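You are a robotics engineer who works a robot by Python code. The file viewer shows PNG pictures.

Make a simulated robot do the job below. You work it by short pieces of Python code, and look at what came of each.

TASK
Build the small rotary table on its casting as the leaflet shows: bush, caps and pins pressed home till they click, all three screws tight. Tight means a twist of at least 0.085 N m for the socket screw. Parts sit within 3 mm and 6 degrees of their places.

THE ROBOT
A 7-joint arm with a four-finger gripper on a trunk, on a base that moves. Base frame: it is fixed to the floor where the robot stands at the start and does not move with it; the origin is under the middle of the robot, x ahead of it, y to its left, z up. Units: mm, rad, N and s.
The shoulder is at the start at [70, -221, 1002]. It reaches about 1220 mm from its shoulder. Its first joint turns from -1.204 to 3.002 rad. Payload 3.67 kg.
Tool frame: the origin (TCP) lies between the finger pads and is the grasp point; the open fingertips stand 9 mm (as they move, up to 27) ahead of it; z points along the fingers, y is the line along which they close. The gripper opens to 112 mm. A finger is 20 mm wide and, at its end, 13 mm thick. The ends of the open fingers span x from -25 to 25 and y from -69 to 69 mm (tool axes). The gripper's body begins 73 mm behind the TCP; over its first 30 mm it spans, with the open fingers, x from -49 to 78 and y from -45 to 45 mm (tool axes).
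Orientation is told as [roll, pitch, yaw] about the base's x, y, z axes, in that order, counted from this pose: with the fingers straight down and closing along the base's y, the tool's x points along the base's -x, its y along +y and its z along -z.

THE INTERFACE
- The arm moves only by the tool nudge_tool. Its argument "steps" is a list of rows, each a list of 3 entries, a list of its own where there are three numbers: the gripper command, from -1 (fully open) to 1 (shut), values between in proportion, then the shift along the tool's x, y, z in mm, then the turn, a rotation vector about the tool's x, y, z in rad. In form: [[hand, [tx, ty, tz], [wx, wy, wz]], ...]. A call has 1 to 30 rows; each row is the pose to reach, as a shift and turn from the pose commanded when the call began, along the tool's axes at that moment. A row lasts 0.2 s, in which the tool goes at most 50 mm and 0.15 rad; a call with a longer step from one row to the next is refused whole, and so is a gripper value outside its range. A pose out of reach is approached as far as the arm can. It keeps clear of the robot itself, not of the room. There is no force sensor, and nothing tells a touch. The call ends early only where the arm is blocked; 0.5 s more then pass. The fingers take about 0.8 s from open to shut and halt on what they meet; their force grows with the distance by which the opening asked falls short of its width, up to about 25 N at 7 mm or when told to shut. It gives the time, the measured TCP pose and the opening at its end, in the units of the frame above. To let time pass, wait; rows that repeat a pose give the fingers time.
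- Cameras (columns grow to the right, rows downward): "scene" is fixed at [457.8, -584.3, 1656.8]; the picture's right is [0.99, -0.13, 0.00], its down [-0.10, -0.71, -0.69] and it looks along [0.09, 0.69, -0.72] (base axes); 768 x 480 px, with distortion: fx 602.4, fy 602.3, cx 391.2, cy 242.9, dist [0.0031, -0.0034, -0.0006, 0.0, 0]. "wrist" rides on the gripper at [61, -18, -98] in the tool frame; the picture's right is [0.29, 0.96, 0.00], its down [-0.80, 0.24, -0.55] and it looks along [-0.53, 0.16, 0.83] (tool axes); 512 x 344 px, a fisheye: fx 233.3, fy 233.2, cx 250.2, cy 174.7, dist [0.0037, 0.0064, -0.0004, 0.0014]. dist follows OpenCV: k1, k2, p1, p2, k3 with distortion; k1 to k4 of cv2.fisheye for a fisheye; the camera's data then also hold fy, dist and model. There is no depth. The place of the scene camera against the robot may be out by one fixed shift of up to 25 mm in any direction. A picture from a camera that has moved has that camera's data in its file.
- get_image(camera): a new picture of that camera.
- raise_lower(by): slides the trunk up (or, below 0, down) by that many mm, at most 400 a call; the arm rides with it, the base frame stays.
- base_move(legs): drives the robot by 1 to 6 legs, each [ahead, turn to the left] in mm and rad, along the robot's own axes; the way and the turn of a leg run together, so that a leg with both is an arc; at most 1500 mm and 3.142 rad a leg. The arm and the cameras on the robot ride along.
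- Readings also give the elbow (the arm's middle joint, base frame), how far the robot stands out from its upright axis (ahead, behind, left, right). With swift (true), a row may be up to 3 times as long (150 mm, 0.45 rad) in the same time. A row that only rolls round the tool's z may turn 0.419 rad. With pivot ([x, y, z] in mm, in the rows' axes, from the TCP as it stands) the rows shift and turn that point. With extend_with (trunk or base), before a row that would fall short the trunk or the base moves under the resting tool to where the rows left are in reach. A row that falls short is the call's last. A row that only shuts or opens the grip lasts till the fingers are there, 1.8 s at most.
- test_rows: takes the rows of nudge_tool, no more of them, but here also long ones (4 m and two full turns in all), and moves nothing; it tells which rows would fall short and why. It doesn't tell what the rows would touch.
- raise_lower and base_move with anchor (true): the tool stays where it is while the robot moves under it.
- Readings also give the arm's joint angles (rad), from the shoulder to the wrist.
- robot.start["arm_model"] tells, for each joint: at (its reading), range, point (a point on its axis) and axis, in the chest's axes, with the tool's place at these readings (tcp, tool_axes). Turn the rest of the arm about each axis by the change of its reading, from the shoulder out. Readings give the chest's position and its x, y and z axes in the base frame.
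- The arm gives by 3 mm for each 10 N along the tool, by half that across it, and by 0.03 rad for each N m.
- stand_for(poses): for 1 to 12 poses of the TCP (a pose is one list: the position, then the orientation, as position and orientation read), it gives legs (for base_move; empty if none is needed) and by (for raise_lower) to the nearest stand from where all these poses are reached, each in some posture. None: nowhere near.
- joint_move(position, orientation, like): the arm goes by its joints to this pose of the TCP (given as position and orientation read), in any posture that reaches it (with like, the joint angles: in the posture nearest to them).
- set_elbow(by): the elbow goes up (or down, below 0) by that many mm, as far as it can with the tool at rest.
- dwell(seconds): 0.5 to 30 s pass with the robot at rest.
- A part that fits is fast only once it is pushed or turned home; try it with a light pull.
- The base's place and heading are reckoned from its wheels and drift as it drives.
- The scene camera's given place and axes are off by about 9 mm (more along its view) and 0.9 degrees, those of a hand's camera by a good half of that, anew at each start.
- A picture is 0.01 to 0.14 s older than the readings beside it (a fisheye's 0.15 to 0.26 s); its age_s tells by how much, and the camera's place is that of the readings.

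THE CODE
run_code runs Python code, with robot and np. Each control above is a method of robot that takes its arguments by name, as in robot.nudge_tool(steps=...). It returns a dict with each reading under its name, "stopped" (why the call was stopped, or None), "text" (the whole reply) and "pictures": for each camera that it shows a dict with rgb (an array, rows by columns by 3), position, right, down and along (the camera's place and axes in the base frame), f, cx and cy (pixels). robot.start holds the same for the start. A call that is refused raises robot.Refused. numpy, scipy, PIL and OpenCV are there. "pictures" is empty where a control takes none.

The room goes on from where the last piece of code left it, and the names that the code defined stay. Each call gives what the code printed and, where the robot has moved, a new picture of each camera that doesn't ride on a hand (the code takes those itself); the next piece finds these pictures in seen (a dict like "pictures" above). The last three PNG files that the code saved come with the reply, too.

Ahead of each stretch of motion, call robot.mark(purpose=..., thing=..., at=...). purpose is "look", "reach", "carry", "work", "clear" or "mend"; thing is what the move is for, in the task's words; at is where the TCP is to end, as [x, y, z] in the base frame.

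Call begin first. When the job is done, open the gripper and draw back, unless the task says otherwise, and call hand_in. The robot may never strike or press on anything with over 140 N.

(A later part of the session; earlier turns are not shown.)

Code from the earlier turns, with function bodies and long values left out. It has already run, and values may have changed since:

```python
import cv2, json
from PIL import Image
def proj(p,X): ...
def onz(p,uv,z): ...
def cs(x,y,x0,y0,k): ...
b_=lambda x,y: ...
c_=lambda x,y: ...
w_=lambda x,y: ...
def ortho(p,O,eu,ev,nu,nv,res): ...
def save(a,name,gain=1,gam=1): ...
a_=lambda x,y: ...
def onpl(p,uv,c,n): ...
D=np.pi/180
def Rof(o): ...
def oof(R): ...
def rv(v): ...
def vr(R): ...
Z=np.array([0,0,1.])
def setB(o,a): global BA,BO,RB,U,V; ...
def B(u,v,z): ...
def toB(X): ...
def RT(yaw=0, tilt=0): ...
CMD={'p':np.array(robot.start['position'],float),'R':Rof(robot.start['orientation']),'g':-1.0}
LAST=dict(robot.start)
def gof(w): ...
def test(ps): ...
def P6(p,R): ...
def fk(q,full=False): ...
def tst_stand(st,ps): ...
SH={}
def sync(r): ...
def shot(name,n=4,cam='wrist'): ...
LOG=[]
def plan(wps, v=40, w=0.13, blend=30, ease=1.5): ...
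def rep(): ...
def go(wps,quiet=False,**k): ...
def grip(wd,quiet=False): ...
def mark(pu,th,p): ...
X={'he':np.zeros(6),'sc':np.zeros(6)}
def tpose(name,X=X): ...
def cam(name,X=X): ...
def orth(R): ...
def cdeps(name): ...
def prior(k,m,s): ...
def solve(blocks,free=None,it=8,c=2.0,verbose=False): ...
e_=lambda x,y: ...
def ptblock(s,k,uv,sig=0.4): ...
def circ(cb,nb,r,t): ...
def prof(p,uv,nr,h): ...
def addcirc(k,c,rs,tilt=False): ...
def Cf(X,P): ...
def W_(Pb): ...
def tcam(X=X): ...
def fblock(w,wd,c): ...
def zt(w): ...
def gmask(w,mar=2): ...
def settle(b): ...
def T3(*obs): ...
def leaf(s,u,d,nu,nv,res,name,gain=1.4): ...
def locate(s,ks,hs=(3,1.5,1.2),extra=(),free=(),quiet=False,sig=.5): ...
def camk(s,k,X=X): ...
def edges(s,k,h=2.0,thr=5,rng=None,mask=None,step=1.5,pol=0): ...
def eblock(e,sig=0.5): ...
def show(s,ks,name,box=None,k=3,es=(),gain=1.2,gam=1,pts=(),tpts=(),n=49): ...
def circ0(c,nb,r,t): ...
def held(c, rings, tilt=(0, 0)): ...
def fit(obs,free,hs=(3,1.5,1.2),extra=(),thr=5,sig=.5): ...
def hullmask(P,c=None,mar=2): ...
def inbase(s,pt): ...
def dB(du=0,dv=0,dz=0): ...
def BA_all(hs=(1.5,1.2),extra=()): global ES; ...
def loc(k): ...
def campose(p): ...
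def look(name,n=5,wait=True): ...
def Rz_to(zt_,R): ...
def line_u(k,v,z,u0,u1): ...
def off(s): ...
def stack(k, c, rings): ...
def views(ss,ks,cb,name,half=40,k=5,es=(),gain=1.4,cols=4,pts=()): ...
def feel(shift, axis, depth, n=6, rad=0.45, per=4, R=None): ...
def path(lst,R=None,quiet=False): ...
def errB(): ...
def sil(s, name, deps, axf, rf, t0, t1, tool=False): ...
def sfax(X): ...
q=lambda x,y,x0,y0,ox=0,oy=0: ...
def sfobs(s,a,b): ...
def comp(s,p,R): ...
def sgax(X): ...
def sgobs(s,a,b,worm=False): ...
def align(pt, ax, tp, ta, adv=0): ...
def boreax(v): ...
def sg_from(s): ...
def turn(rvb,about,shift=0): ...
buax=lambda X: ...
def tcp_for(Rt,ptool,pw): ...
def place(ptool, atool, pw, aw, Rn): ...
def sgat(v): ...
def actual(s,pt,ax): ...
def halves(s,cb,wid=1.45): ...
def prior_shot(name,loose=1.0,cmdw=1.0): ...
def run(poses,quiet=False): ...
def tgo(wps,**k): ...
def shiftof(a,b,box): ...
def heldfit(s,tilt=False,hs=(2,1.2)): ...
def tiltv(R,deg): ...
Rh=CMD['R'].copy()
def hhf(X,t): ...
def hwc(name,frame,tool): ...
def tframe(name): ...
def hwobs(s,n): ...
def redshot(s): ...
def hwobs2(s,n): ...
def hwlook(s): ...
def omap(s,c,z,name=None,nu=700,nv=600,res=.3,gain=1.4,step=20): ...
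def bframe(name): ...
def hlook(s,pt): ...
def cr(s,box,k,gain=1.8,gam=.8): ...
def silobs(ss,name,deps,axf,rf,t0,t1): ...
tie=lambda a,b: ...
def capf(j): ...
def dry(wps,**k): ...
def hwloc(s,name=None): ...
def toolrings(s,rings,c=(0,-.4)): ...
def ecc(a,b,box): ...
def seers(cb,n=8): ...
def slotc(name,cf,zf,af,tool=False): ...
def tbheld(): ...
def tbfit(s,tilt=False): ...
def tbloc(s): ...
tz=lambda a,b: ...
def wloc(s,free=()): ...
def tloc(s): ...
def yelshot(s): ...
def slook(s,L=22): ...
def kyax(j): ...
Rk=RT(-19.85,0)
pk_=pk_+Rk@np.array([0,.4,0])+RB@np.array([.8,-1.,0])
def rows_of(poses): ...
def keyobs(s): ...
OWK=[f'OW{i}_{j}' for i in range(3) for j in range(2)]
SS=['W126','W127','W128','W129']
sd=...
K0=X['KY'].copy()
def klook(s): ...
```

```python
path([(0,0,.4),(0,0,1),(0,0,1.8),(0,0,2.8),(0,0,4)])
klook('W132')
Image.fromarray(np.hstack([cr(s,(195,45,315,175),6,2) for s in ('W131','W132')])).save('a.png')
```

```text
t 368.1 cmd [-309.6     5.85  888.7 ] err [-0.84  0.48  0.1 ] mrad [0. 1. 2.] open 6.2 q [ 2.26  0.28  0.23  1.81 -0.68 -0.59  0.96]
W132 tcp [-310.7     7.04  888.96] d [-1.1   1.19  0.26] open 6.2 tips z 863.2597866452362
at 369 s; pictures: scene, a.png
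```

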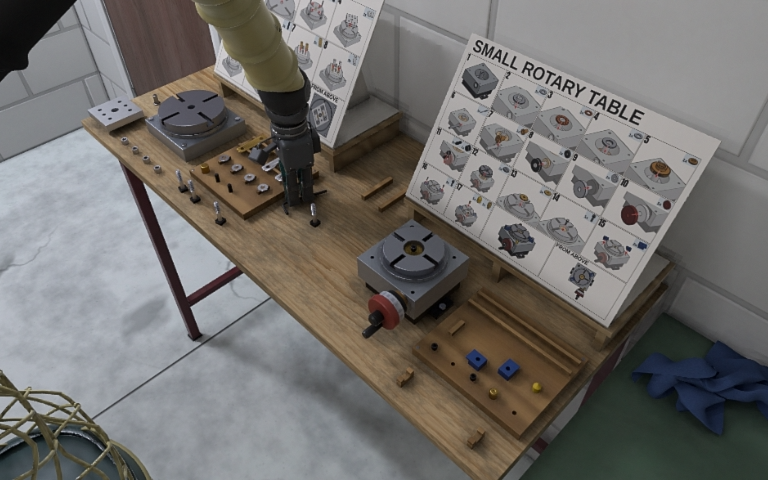

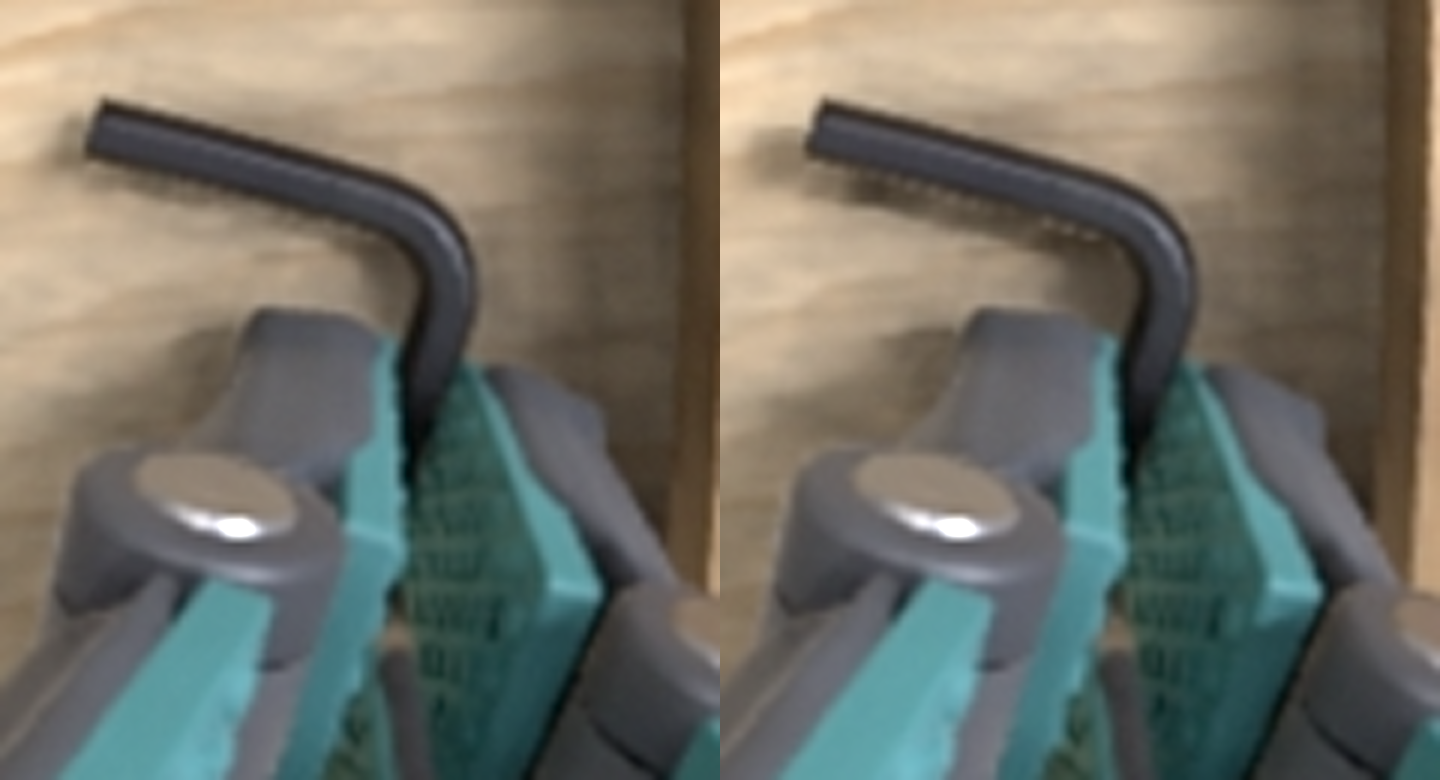

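```python
mark('carry','hex key',B(155.6,-97,925))
path([(0,0,2),(0,0,6),(0,0,12),(0,0,19)])
klook('W133')
def darkmask(s): return SH[s]['rgb'].sum(2)
X['KH']=np.array([37.,-.4,23.7,0,0,0])  # corner in tool; tilt about y, z (cr), roll of short arm
def khax(j):
    def f(X):
        q=X['KH'];R=rv(np.array([q[5],q[3],q[4]])/100);return q[:3].copy(),R@np.array([[-1.,0,0],[0,-1.,0]][j])
    return f
def khfit(s,free=('KH',)):
    SH[s]['tmask']=gmask(SH[s]['open'],0)
    ob=[(s,k) for k in sil(s,'khL',['KH','KYl'],khax(0),lambda X:X['KYl'][2],7,20,True)+sil(s,'khS',['KH','KYl'],khax(1),lambda X:X['KYl'][2],8,30,True)]
    return fit(ob,list(free),hs=(2,1.2),thr=4,extra=[prior('KH',[37,-.4,23.7,0,0,0],[3,.3,.3,.5,.5,30])])
for s in ('W132','W133'): es=khfit(s)
Image.fromarray(np.hstack([cr(s,(195,45,315,175),6,2) for s in ('W132','W133')])).save('a.png')
# the empty tray hole of the screw just used
kh2=stack('TH',X['SC2'],[(2.8,874.9)]);SH['W118']['hmask']=SH['W118']['mask'];locate('W118',['c10','c20','SC1_1','SC3_1','hFR','eR','eF'])
es=fit([('W118','TH_0')],['TH','TH_0'],hs=(2,1.2),thr=3,extra=[prior('TH_0',[2.8,874.9],[1,.01])])
show('W118',['TH_0'],'b.png',(245,84,275,110),24,es=es,gain=1.6,n=13)
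```

```text
t 369.8 cmd [-309.6     5.85  907.7 ] err [-1.71  0.65  1.2 ] mrad [-1.  0.  2.] open 6.2 q [ 2.29  0.29  0.24  1.81 -0.67 -0.61  0.95]
W133 tcp [-310.12    6.99  908.23] d [-0.52  1.14  0.53] open 6.2 tips z 882.5353157408888
fit res 0.086 {'KH': ([36.43, -0.07, 23.67, -0.01, -0.16, -3.55], [0.14, 0.12, 0.29, 0.5, 0.47, 5.2])}
fit res 0.13 {'KH': ([36.48, -0.04, 23.5, -0.03, 0.32, 5.25], [0.11, 0.1, 0.29, 0.5, 0.46, 4.1])}
W118 tcp [152.29 -89.5  944.44] d [ 0.07  0.15 -0.76] mrad [0.47 5.95 3.14] sd [0.1  0.08 0.1  1.24 1.21 0.59] res 0.20009033741869664
fit res 0.061 {'TH': ([155.76, -73.22], [0.2, 0.24]), 'TH_0': ([2.95, 874.9], [0.17, 0.01])}
at 370 s; pictures: scene, a.png, b.png
```

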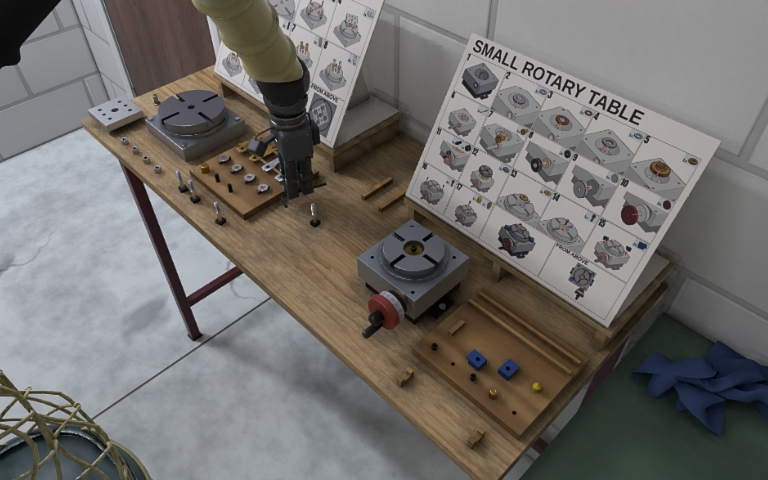

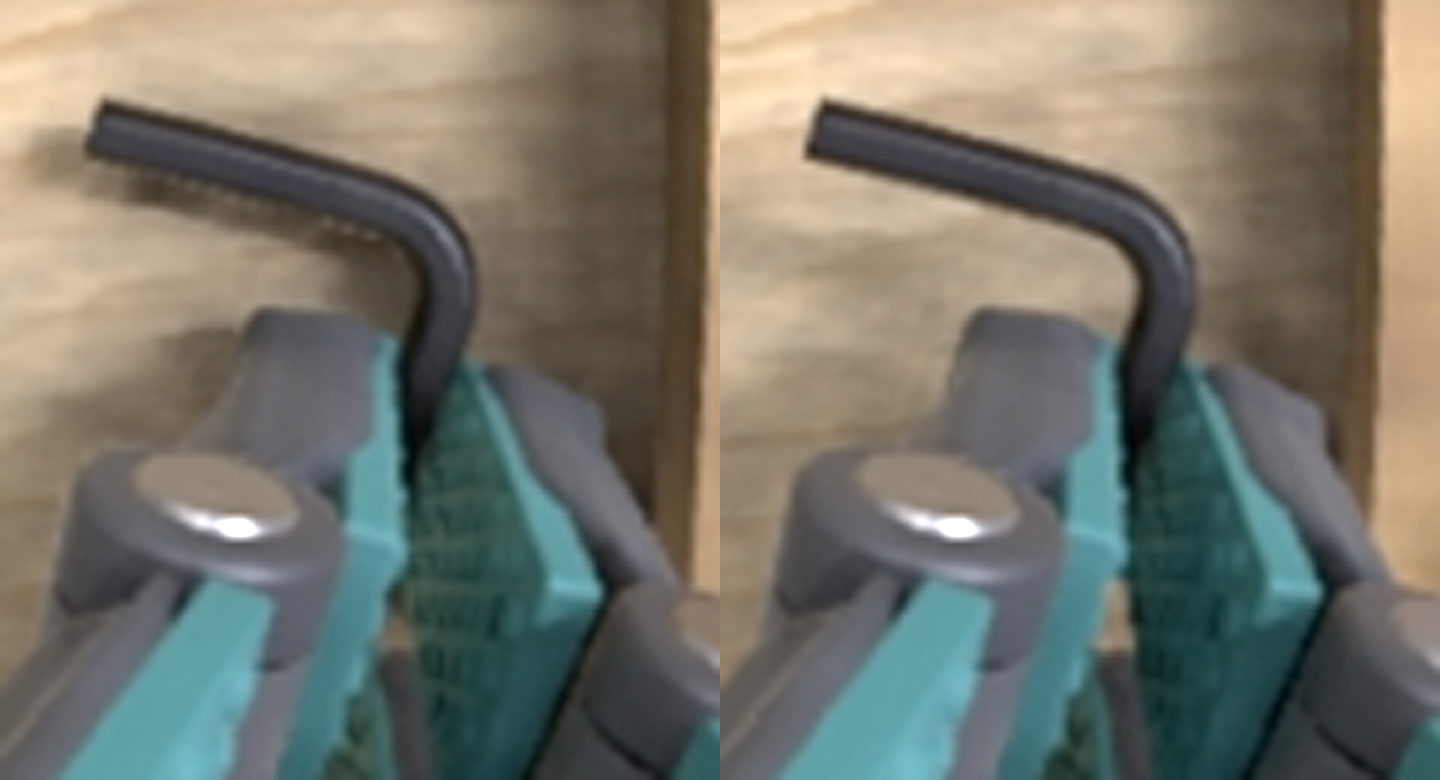

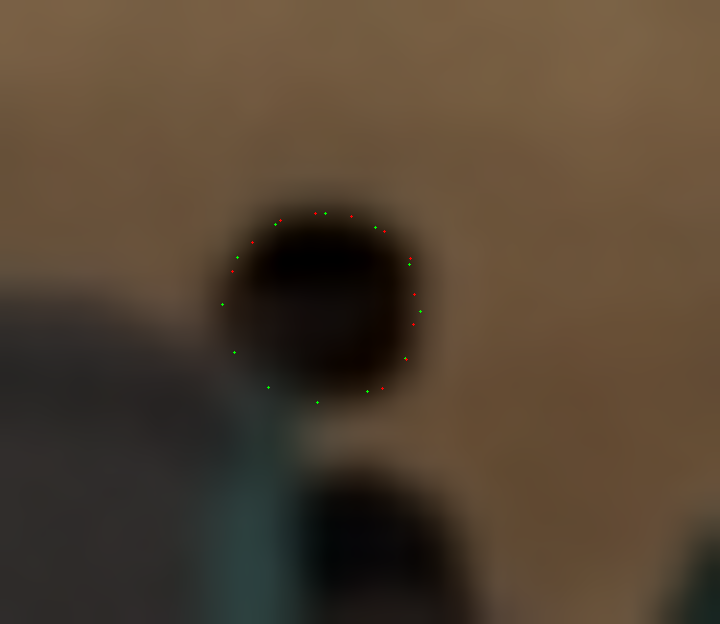

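```python
KT=np.array([36.5-92.6,-.2,23.6])
def keyplan(Rf,tipz,mid):
    pf=tcp_for(Rf,KT,B(*X['TH'],tipz))+RB@np.array([.5,-1.5,-.3])
    return [(B(-300,0,985),RT(-30),None,30)]+mid+[(pf+Z*45,Rf),(pf,Rf,None,12)]
for name,Rf,mid in [('a',Rh,[(B(-170,-70,1010),tiltv(RT(-125),15)),(B(0,-140,1030),tiltv(RT(-178),72)),(B(110,-125,1015),Rh)]),
                    ('b',RT(165,-90),[(B(-170,-70,1010),tiltv(RT(-125),15)),(B(0,-140,1030),tiltv(RT(-178),72)),(B(110,-125,1015),RT(170,-90))])]:
    print(name,dry(keyplan(Rf,866,mid),v=42,w=.14,blend=30,ease=2.5))
```

```text
a (34, 'every row is in reach')
b (34, 'every row is in reach')
at 370 s; pictures: scene
```

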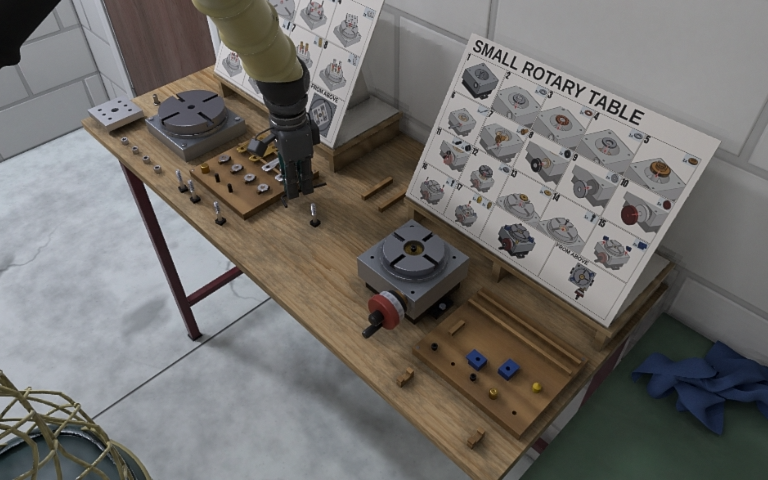

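```python
tgo(keyplan(Rh,879,[(B(-170,-70,1010),tiltv(RT(-125),15)),(B(0,-140,1030),tiltv(RT(-178),72)),(B(110,-125,1015),Rh)]),v=42,w=.14,blend=30,ease=2.5)
W134=look('W134');es=khfit('W134')
LTY=['c10','c20','SC1_0','SC3_0','hFR','eR','eF']
es+=locate('W134',LTY)
print('tip',inbase('W134',KT),'hole',X['TH'])
t,R=tpose('W134');kl=np.array([t+R@(KT+np.array([s,0,0])) for s in np.linspace(0,92,24)])
show('W134',LTY+['TH_0',kl],'a.png',k=3,es=es,gain=1.4)
S134=shot('S134',10,'scene');show('S134',['TH_0','SC1_0','SC3_0',kl],'b.png',(425,330,490,390),15,gain=1.8,gam=.8,n=9)
```

```text
t 379.6 cmd [156.59 -98.43 934.75] err [-2.74  2.04  1.15] mrad [-2.  0.  0.] open 0.1 q [ 2.7   1.12 -0.64  1.99 -1.08  1.19  2.97]
fit res 0.265 {'KH': ([36.4, -0.52, 23.68, -0.0, 0.12, 25.05], [0.28, 0.21, 0.3, 0.5, 0.49, 6.74])}
W134 tcp [156.09 -95.54 935.05] d [-0.5   2.89  0.3 ] mrad [-2.75 -1.19  0.08] sd [0.28 0.47 0.24 1.36 1.52 1.57] res 0.12644116146087264
tip [155.83 -71.98 878.93] hole [155.76 -73.22]
at 380 s; pictures: scene, a.png, b.png
```

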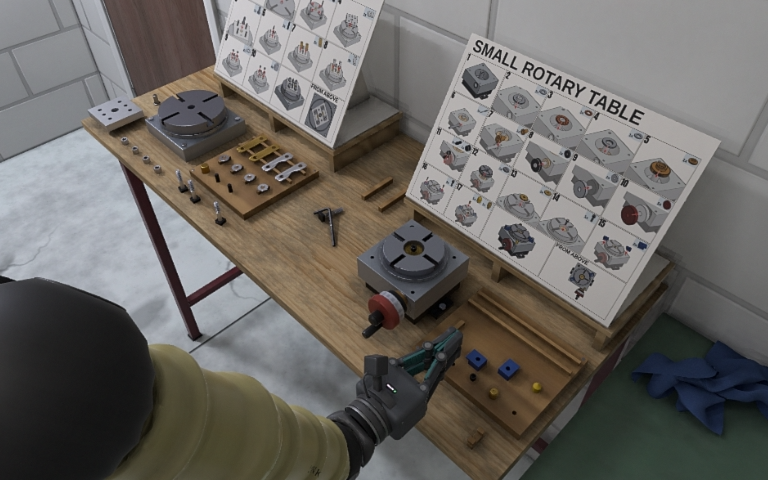

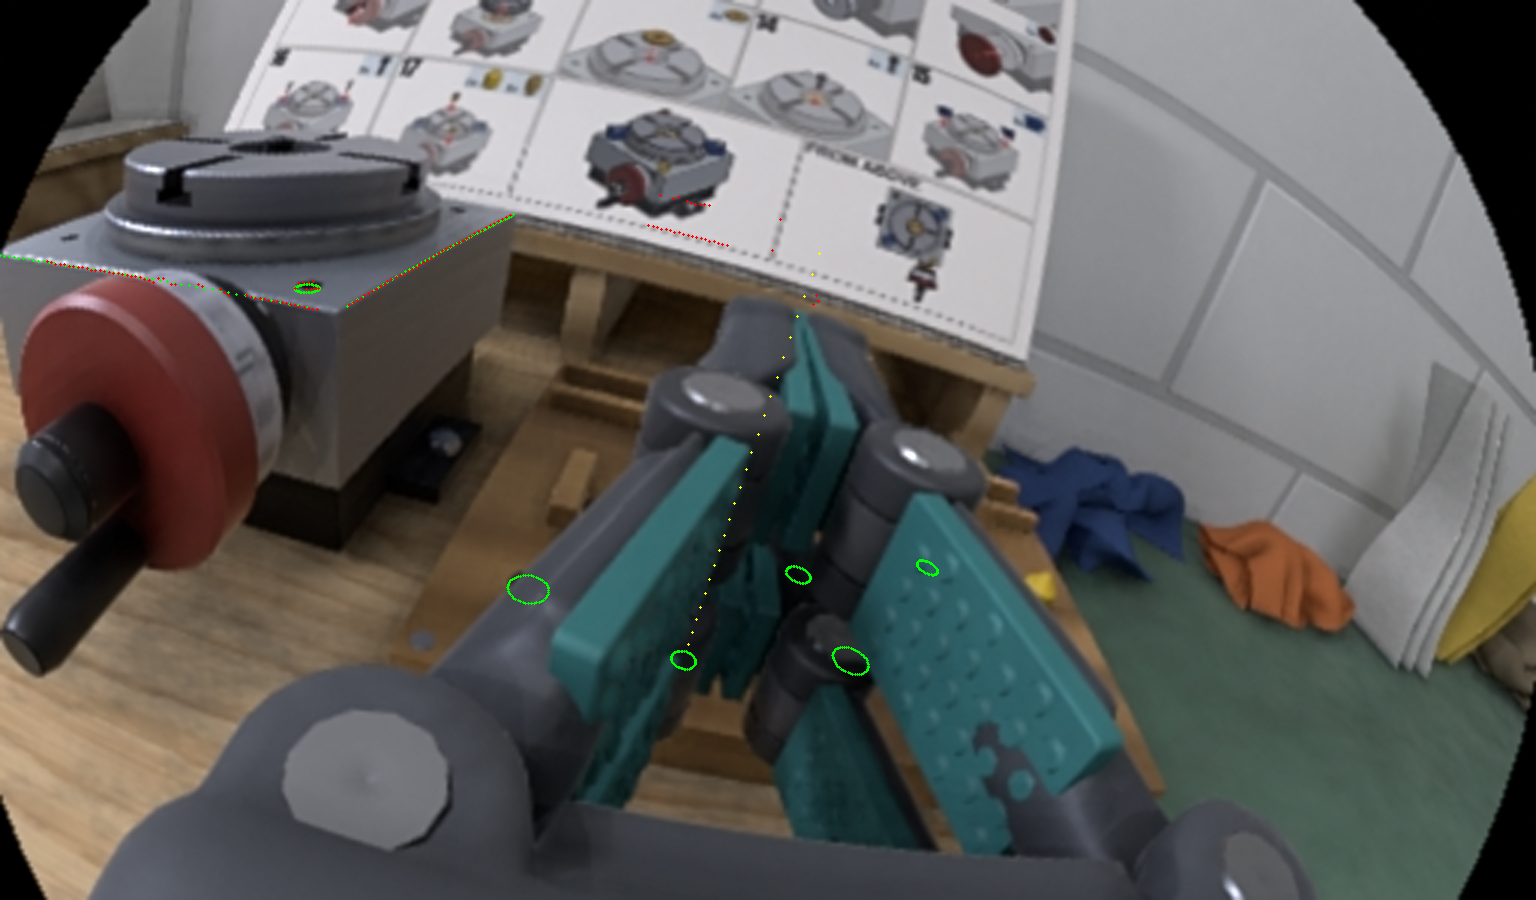

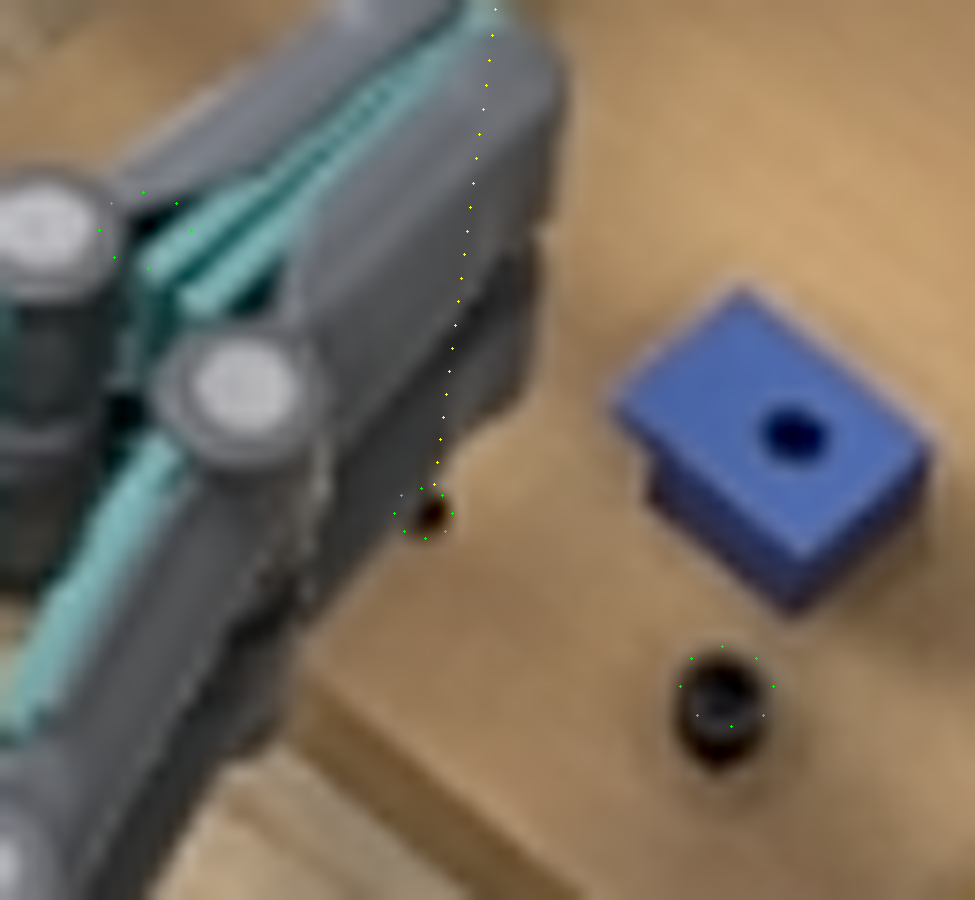

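```python
Image.fromarray(np.hstack([cr(s,(275,180,360,260),9,1.6) for s in ('S101','S134')])).save('a.png')
Image.fromarray(np.hstack([omap('S134',(-220,-10),863,nu=800,nv=700,res=.22,step=10),omap('S101',(-220,-10),863,nu=800,nv=700,res=.22,step=10)])).save('b.png')
d=np.abs(SH['S134']['rgb']-SH['S126']['rgb']).mean(2);save(cv2.resize(np.repeat(d[...,None],3,2),None,fx=2,fy=2),'c.png',5)
for l in LOG[-4:]: print(toB(l[0]),l[4])
```

```text
[-309.6     5.85  888.7 ] 6.2
[-309.6     5.85  907.7 ] 6.2
[155.97 -98.78 967.27] 0.1
[156.59 -98.43 934.75] 0.1
at 380 s; pictures: a.png, b.png, c.png
```

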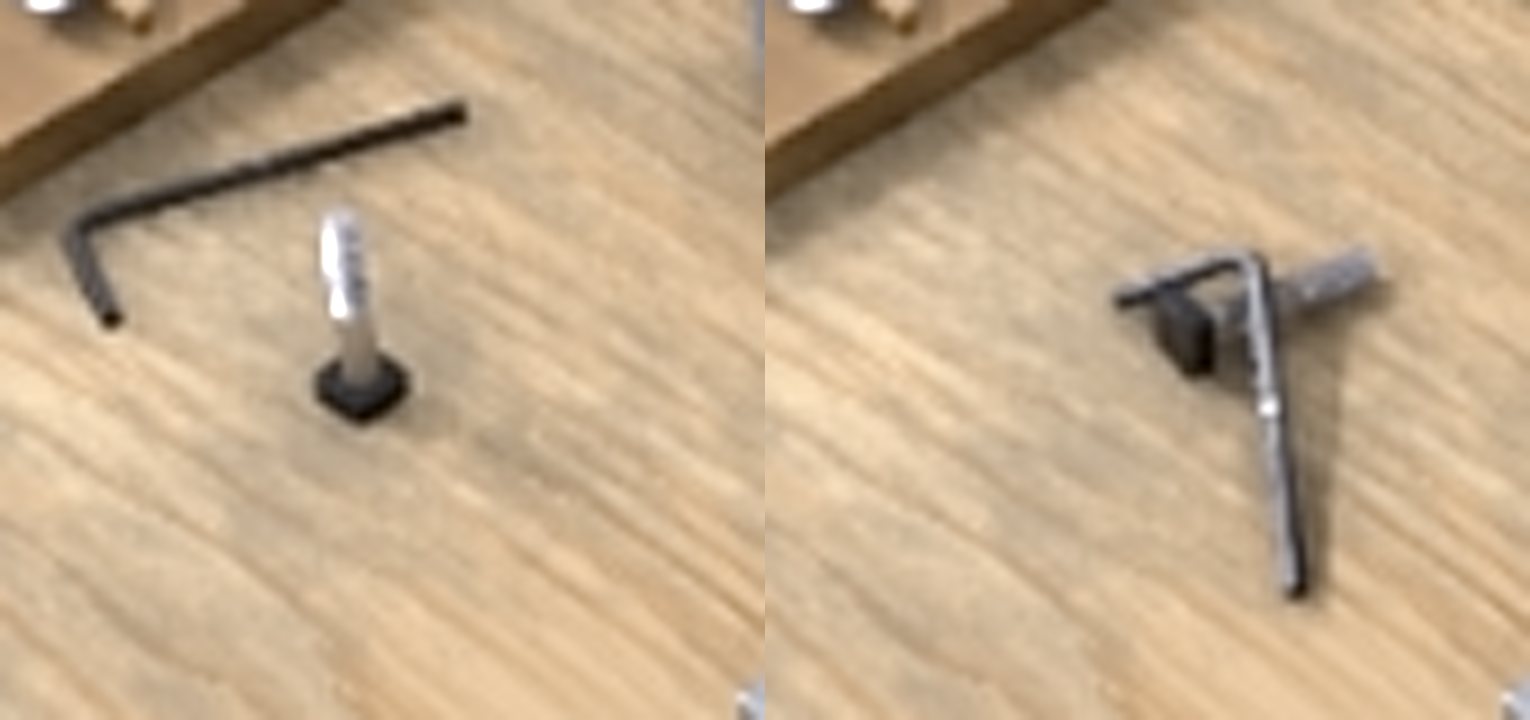

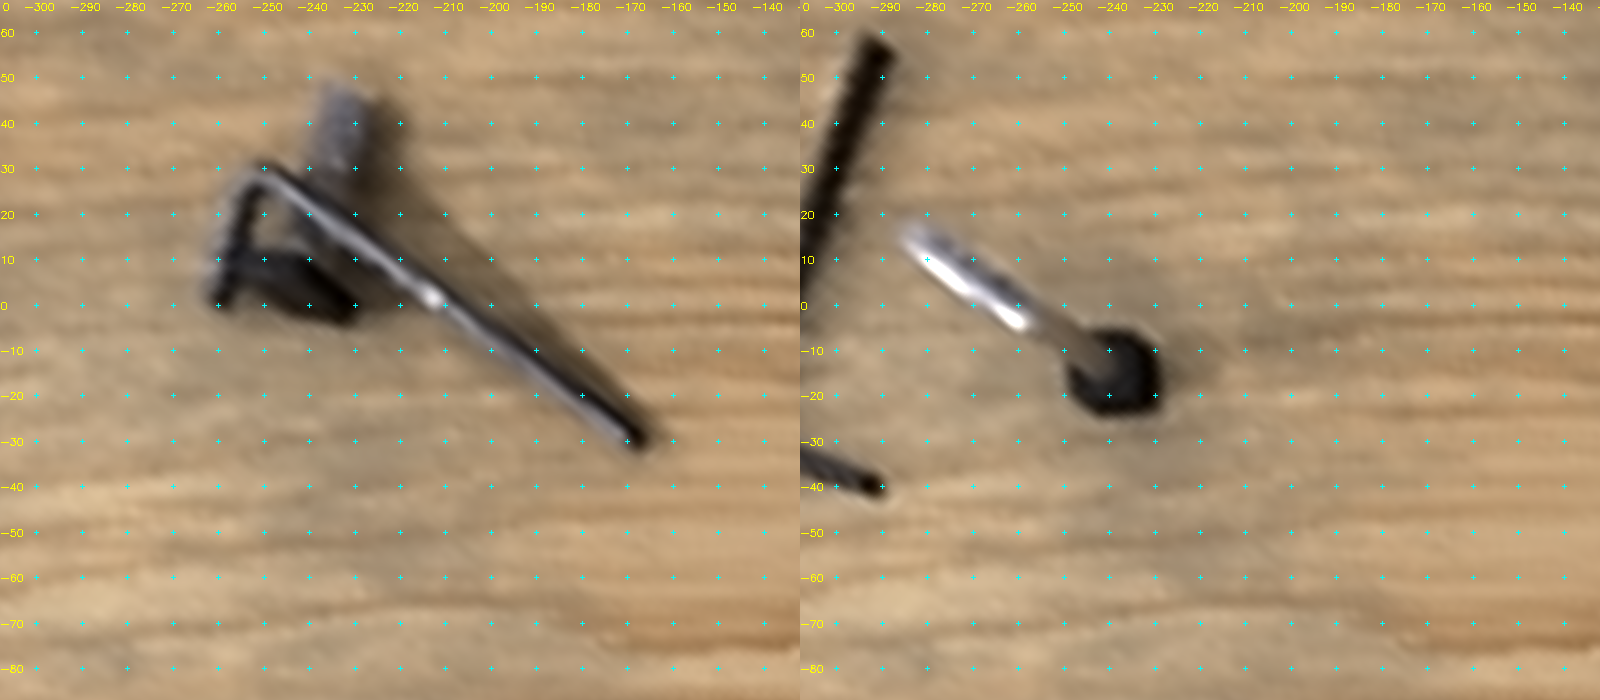

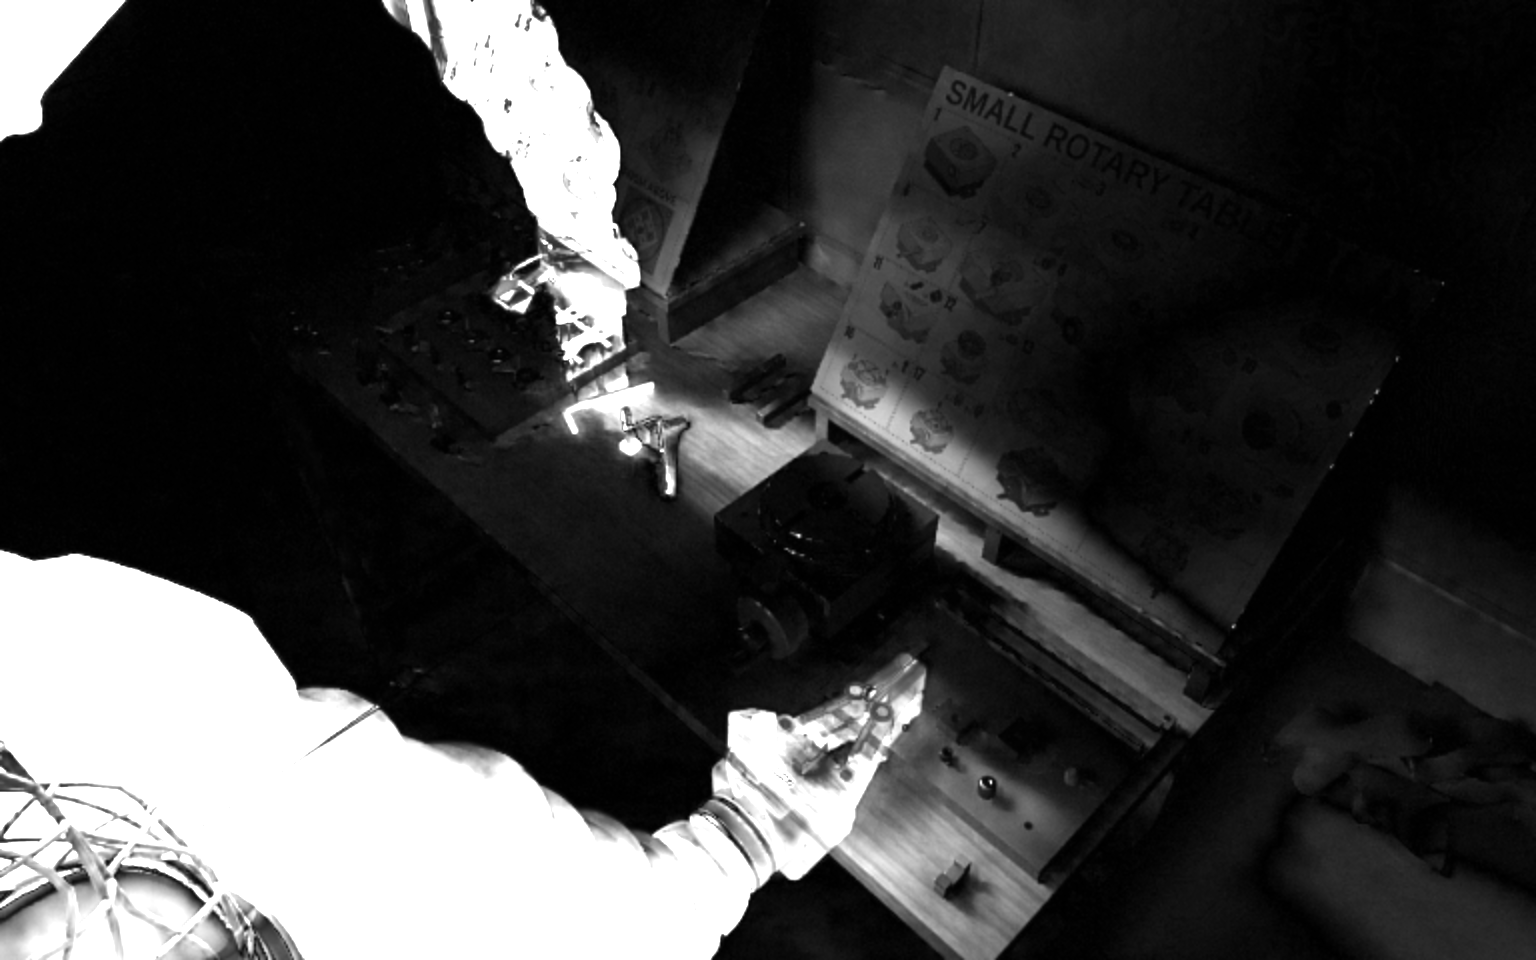

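```python
Rk2=RT(-125.8,0)
mark('mend','hex key',B(-200,-7,887))
tgo([(B(140,-112,1005),Rh,26),(B(0,-140,1025),tiltv(RT(-178),72),26),(B(-150,-55,1005),tiltv(RT(-135),15),26),(B(-201,-7,970),Rk2,26),(B(-201,-7,922),Rk2,26,18)],v=44,w=.14,blend=30,ease=2.5)
W135=look('W135');es=locate('W135',OWK+['ot','eL','hFL'])
show('W135',OWK+['ot','eL','hFL'],'a.png',k=3,es=es,gain=1.4)
S135=shot('S135',10,'scene')
```

```text
t 384.9 cmd [-201.   -7.  922.] err [-1.58  1.78  1.4 ] mrad [-1. -2. -2.] open 26.0 q [ 2.38  0.3   0.02  1.84 -0.44 -0.56  2.46]
W135 tcp [-202.87   -6.07  922.4 ] d [-1.87  0.93  0.4 ] mrad [-1.66 -1.25 -1.5 ] sd [0.53 0.53 0.53 1.36 1.36 1.36] res None
at 385 s; pictures: scene, a.png
```

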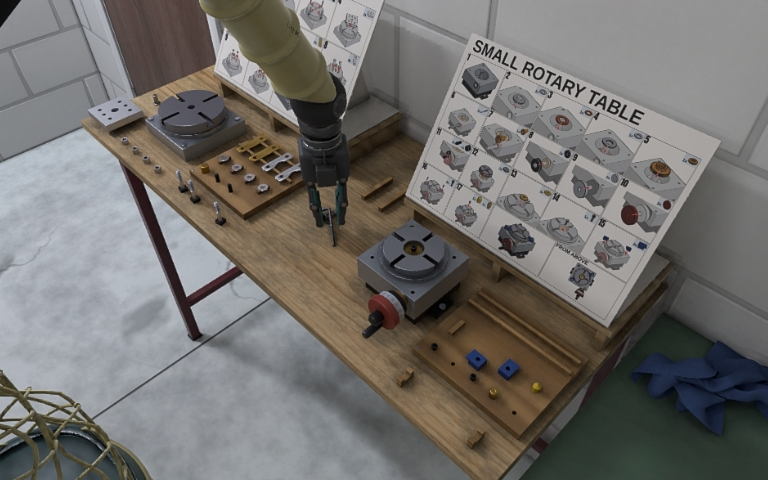

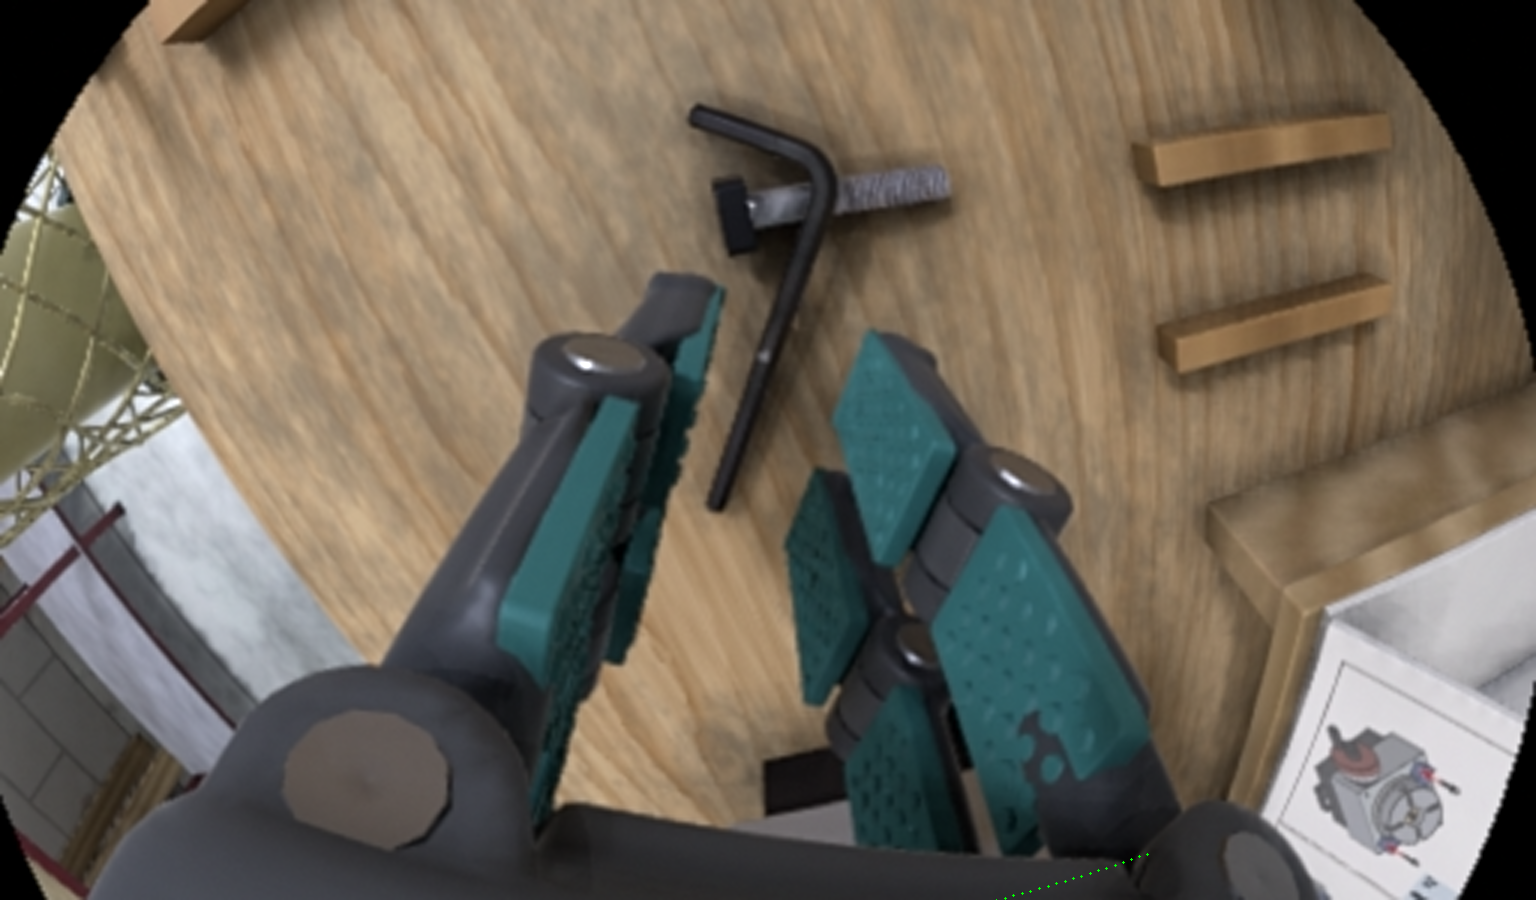

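```python
import inspect
print(list(SH)[-10:])
print(X['KY'],X.get('KH'))
show('W135',[],'a.png',box=(0,0,512,344),k=3,gain=1.4)
Image.fromarray(cr('S135',(0,150,400,400),4,1.3,.9)).save('b.png')
```

```text
['W128', 'W129', 'W130', 'W131', 'W132', 'W133', 'W134', 'S134', 'W135', 'S135']
[-322.67  -28.08   70.15  862.1 ] [36.4  -0.52 23.68 -0.    0.12 25.05]
at 385 s; pictures: a.png, b.png
```

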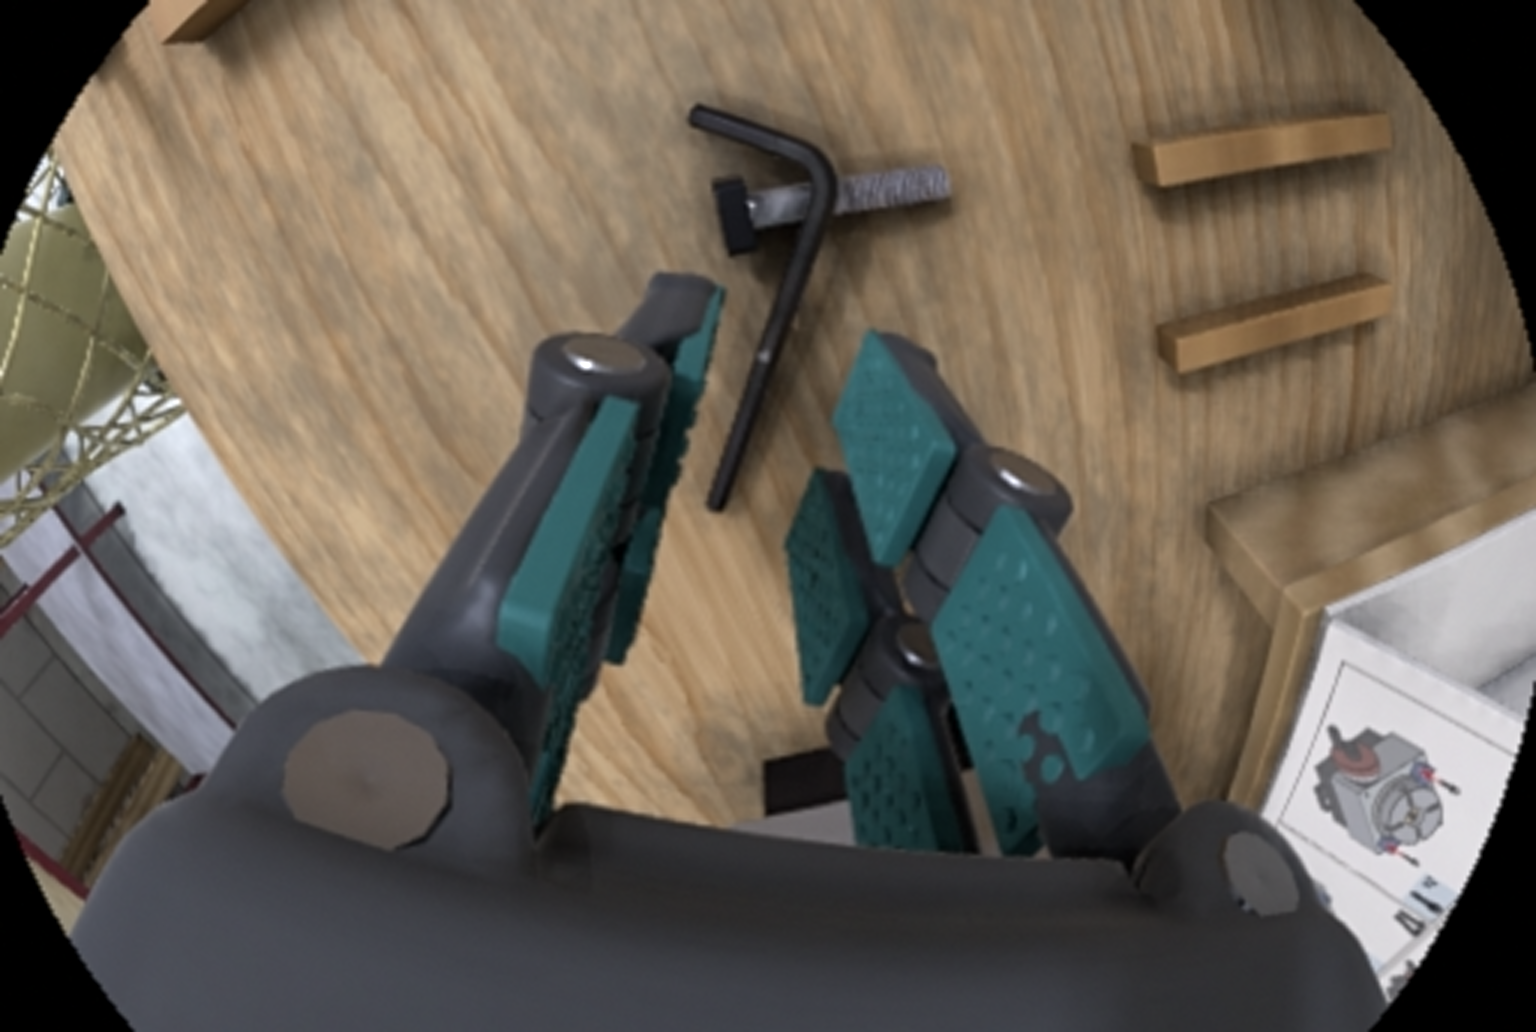

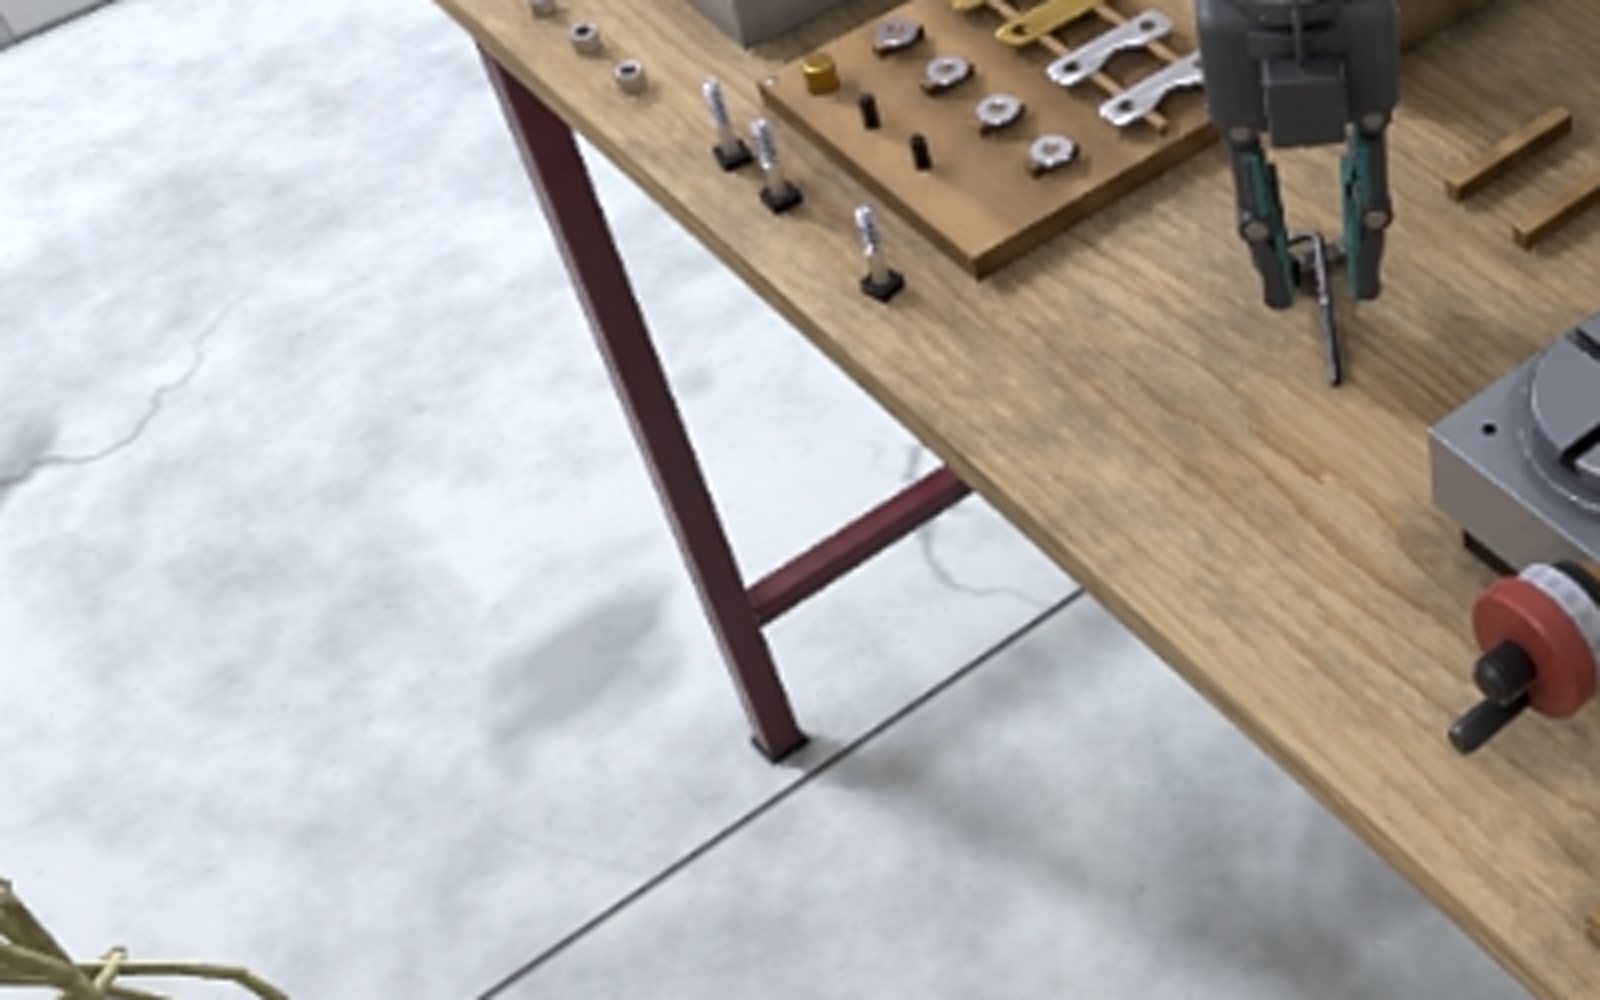

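```python
print(X['KYl'], X.get('TW135'))
solve([SH['W135']['prior']],free=['TW135']);print(toB(tpose('W135')[0]))
def k3(X):
    q=X['K3'];a=q[3]*D;e=q[4]*D;ro=q[5]*D
    l=np.array([np.cos(a)*np.cos(e),np.sin(a)*np.cos(e),np.sin(e)]);s0=np.array([np.sin(a),-np.cos(a),0]);up=np.cross(s0,l)
    s=s0*np.cos(ro)+up*np.sin(ro)
    return W_(q[:3]),RB@l,RB@s
def k3ax(j): return lambda X:(k3(X)[0],k3(X)[1+j])
def k3obs(s,l0=12,l1=88,s0=10,s1=29):
    return [(s,k) for k in sil(s,'k3L',['K3','KYl'],k3ax(0),lambda X:X['KYl'][2],l0,l1)+sil(s,'k3S',['K3','KYl'],k3ax(1),lambda X:X['KYl'][2],s0,s1)]
X['K3']=np.array([-242,23,874,-35.8,-7,-21.])
def ptb(s,f,uv,sg=.7): return (['K3']+cdeps(s),lambda X:(proj(cam(s,X),f(X))[0]-np.array(uv))/sg,False)
LL,LS=92.6,32
fl=lambda X:k3(X)[0]+k3(X)[1]*LL; fs=lambda X:k3(X)[0]+k3(X)[2]*LS
onb=(['K3'],lambda X:np.array([(toB(fl(X))[2]-862.4)/.4,(toB(fs(X))[2]-862.3)/.4]),False)
pb=[ptb('W135',fl,w_(716,508)),ptb('W135',fs,w_(695,113)),ptb('S135',fl,cs(1335,384,0,150,4))]
solve(pb+[onb,prior('K3',X['K3'],[10,10,1,5,5,5])],free=['K3']);print(X['K3'])
ob=k3obs('W135')+k3obs('S135',25,88)[:2]
es=fit(ob,['K3','TW135'],hs=(3,1.5,1.2),extra=pb+[onb,SH['W135']['prior']])
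print(toB(fl(X)),toB(fs(X)),toB(tpose('W135')[0]))
a=show('W135',[k for s,k in ob if s=='W135'],'a.png',box=(190,20,350,190),k=6,es=es,pts=[fl(X),fs(X),k3(X)[0]],gain=1.8,gam=.8,n=12)
a=show('S135',[k for s,k in ob if s=='S135'],'b.png',box=(300,190,370,260),k=12,es=es,pts=[fl(X),fs(X),k3(X)[0]],gain=1.5,gam=.8,n=12)
```

```text
[92.6 32.   2.6] [-0.41  2.04  0.4  -2.01  0.54 -1.5 ]
[-202.87   -6.07  922.4 ]
[-243.79   24.31  873.95  -35.62   -7.21  -21.52]
fit res 0.173 {'TW135': ([-1.64, 1.98, 0.51, -2.07, 1.01, -1.65], [0.22, 0.51, 0.46, 1.36, 1.35, 1.35]), 'K3': ([-243.64, 23.99, 870.38, -36.65, -5.0, -14.68], [0.44, 0.41, 1.72, 0.22, 1.09, 3.16])}
[-169.63  -31.07  862.3 ] [-262.68   -0.42  862.3 ] [-203.57   -7.07  922.51]
at 385 s; pictures: a.png, b.png
```

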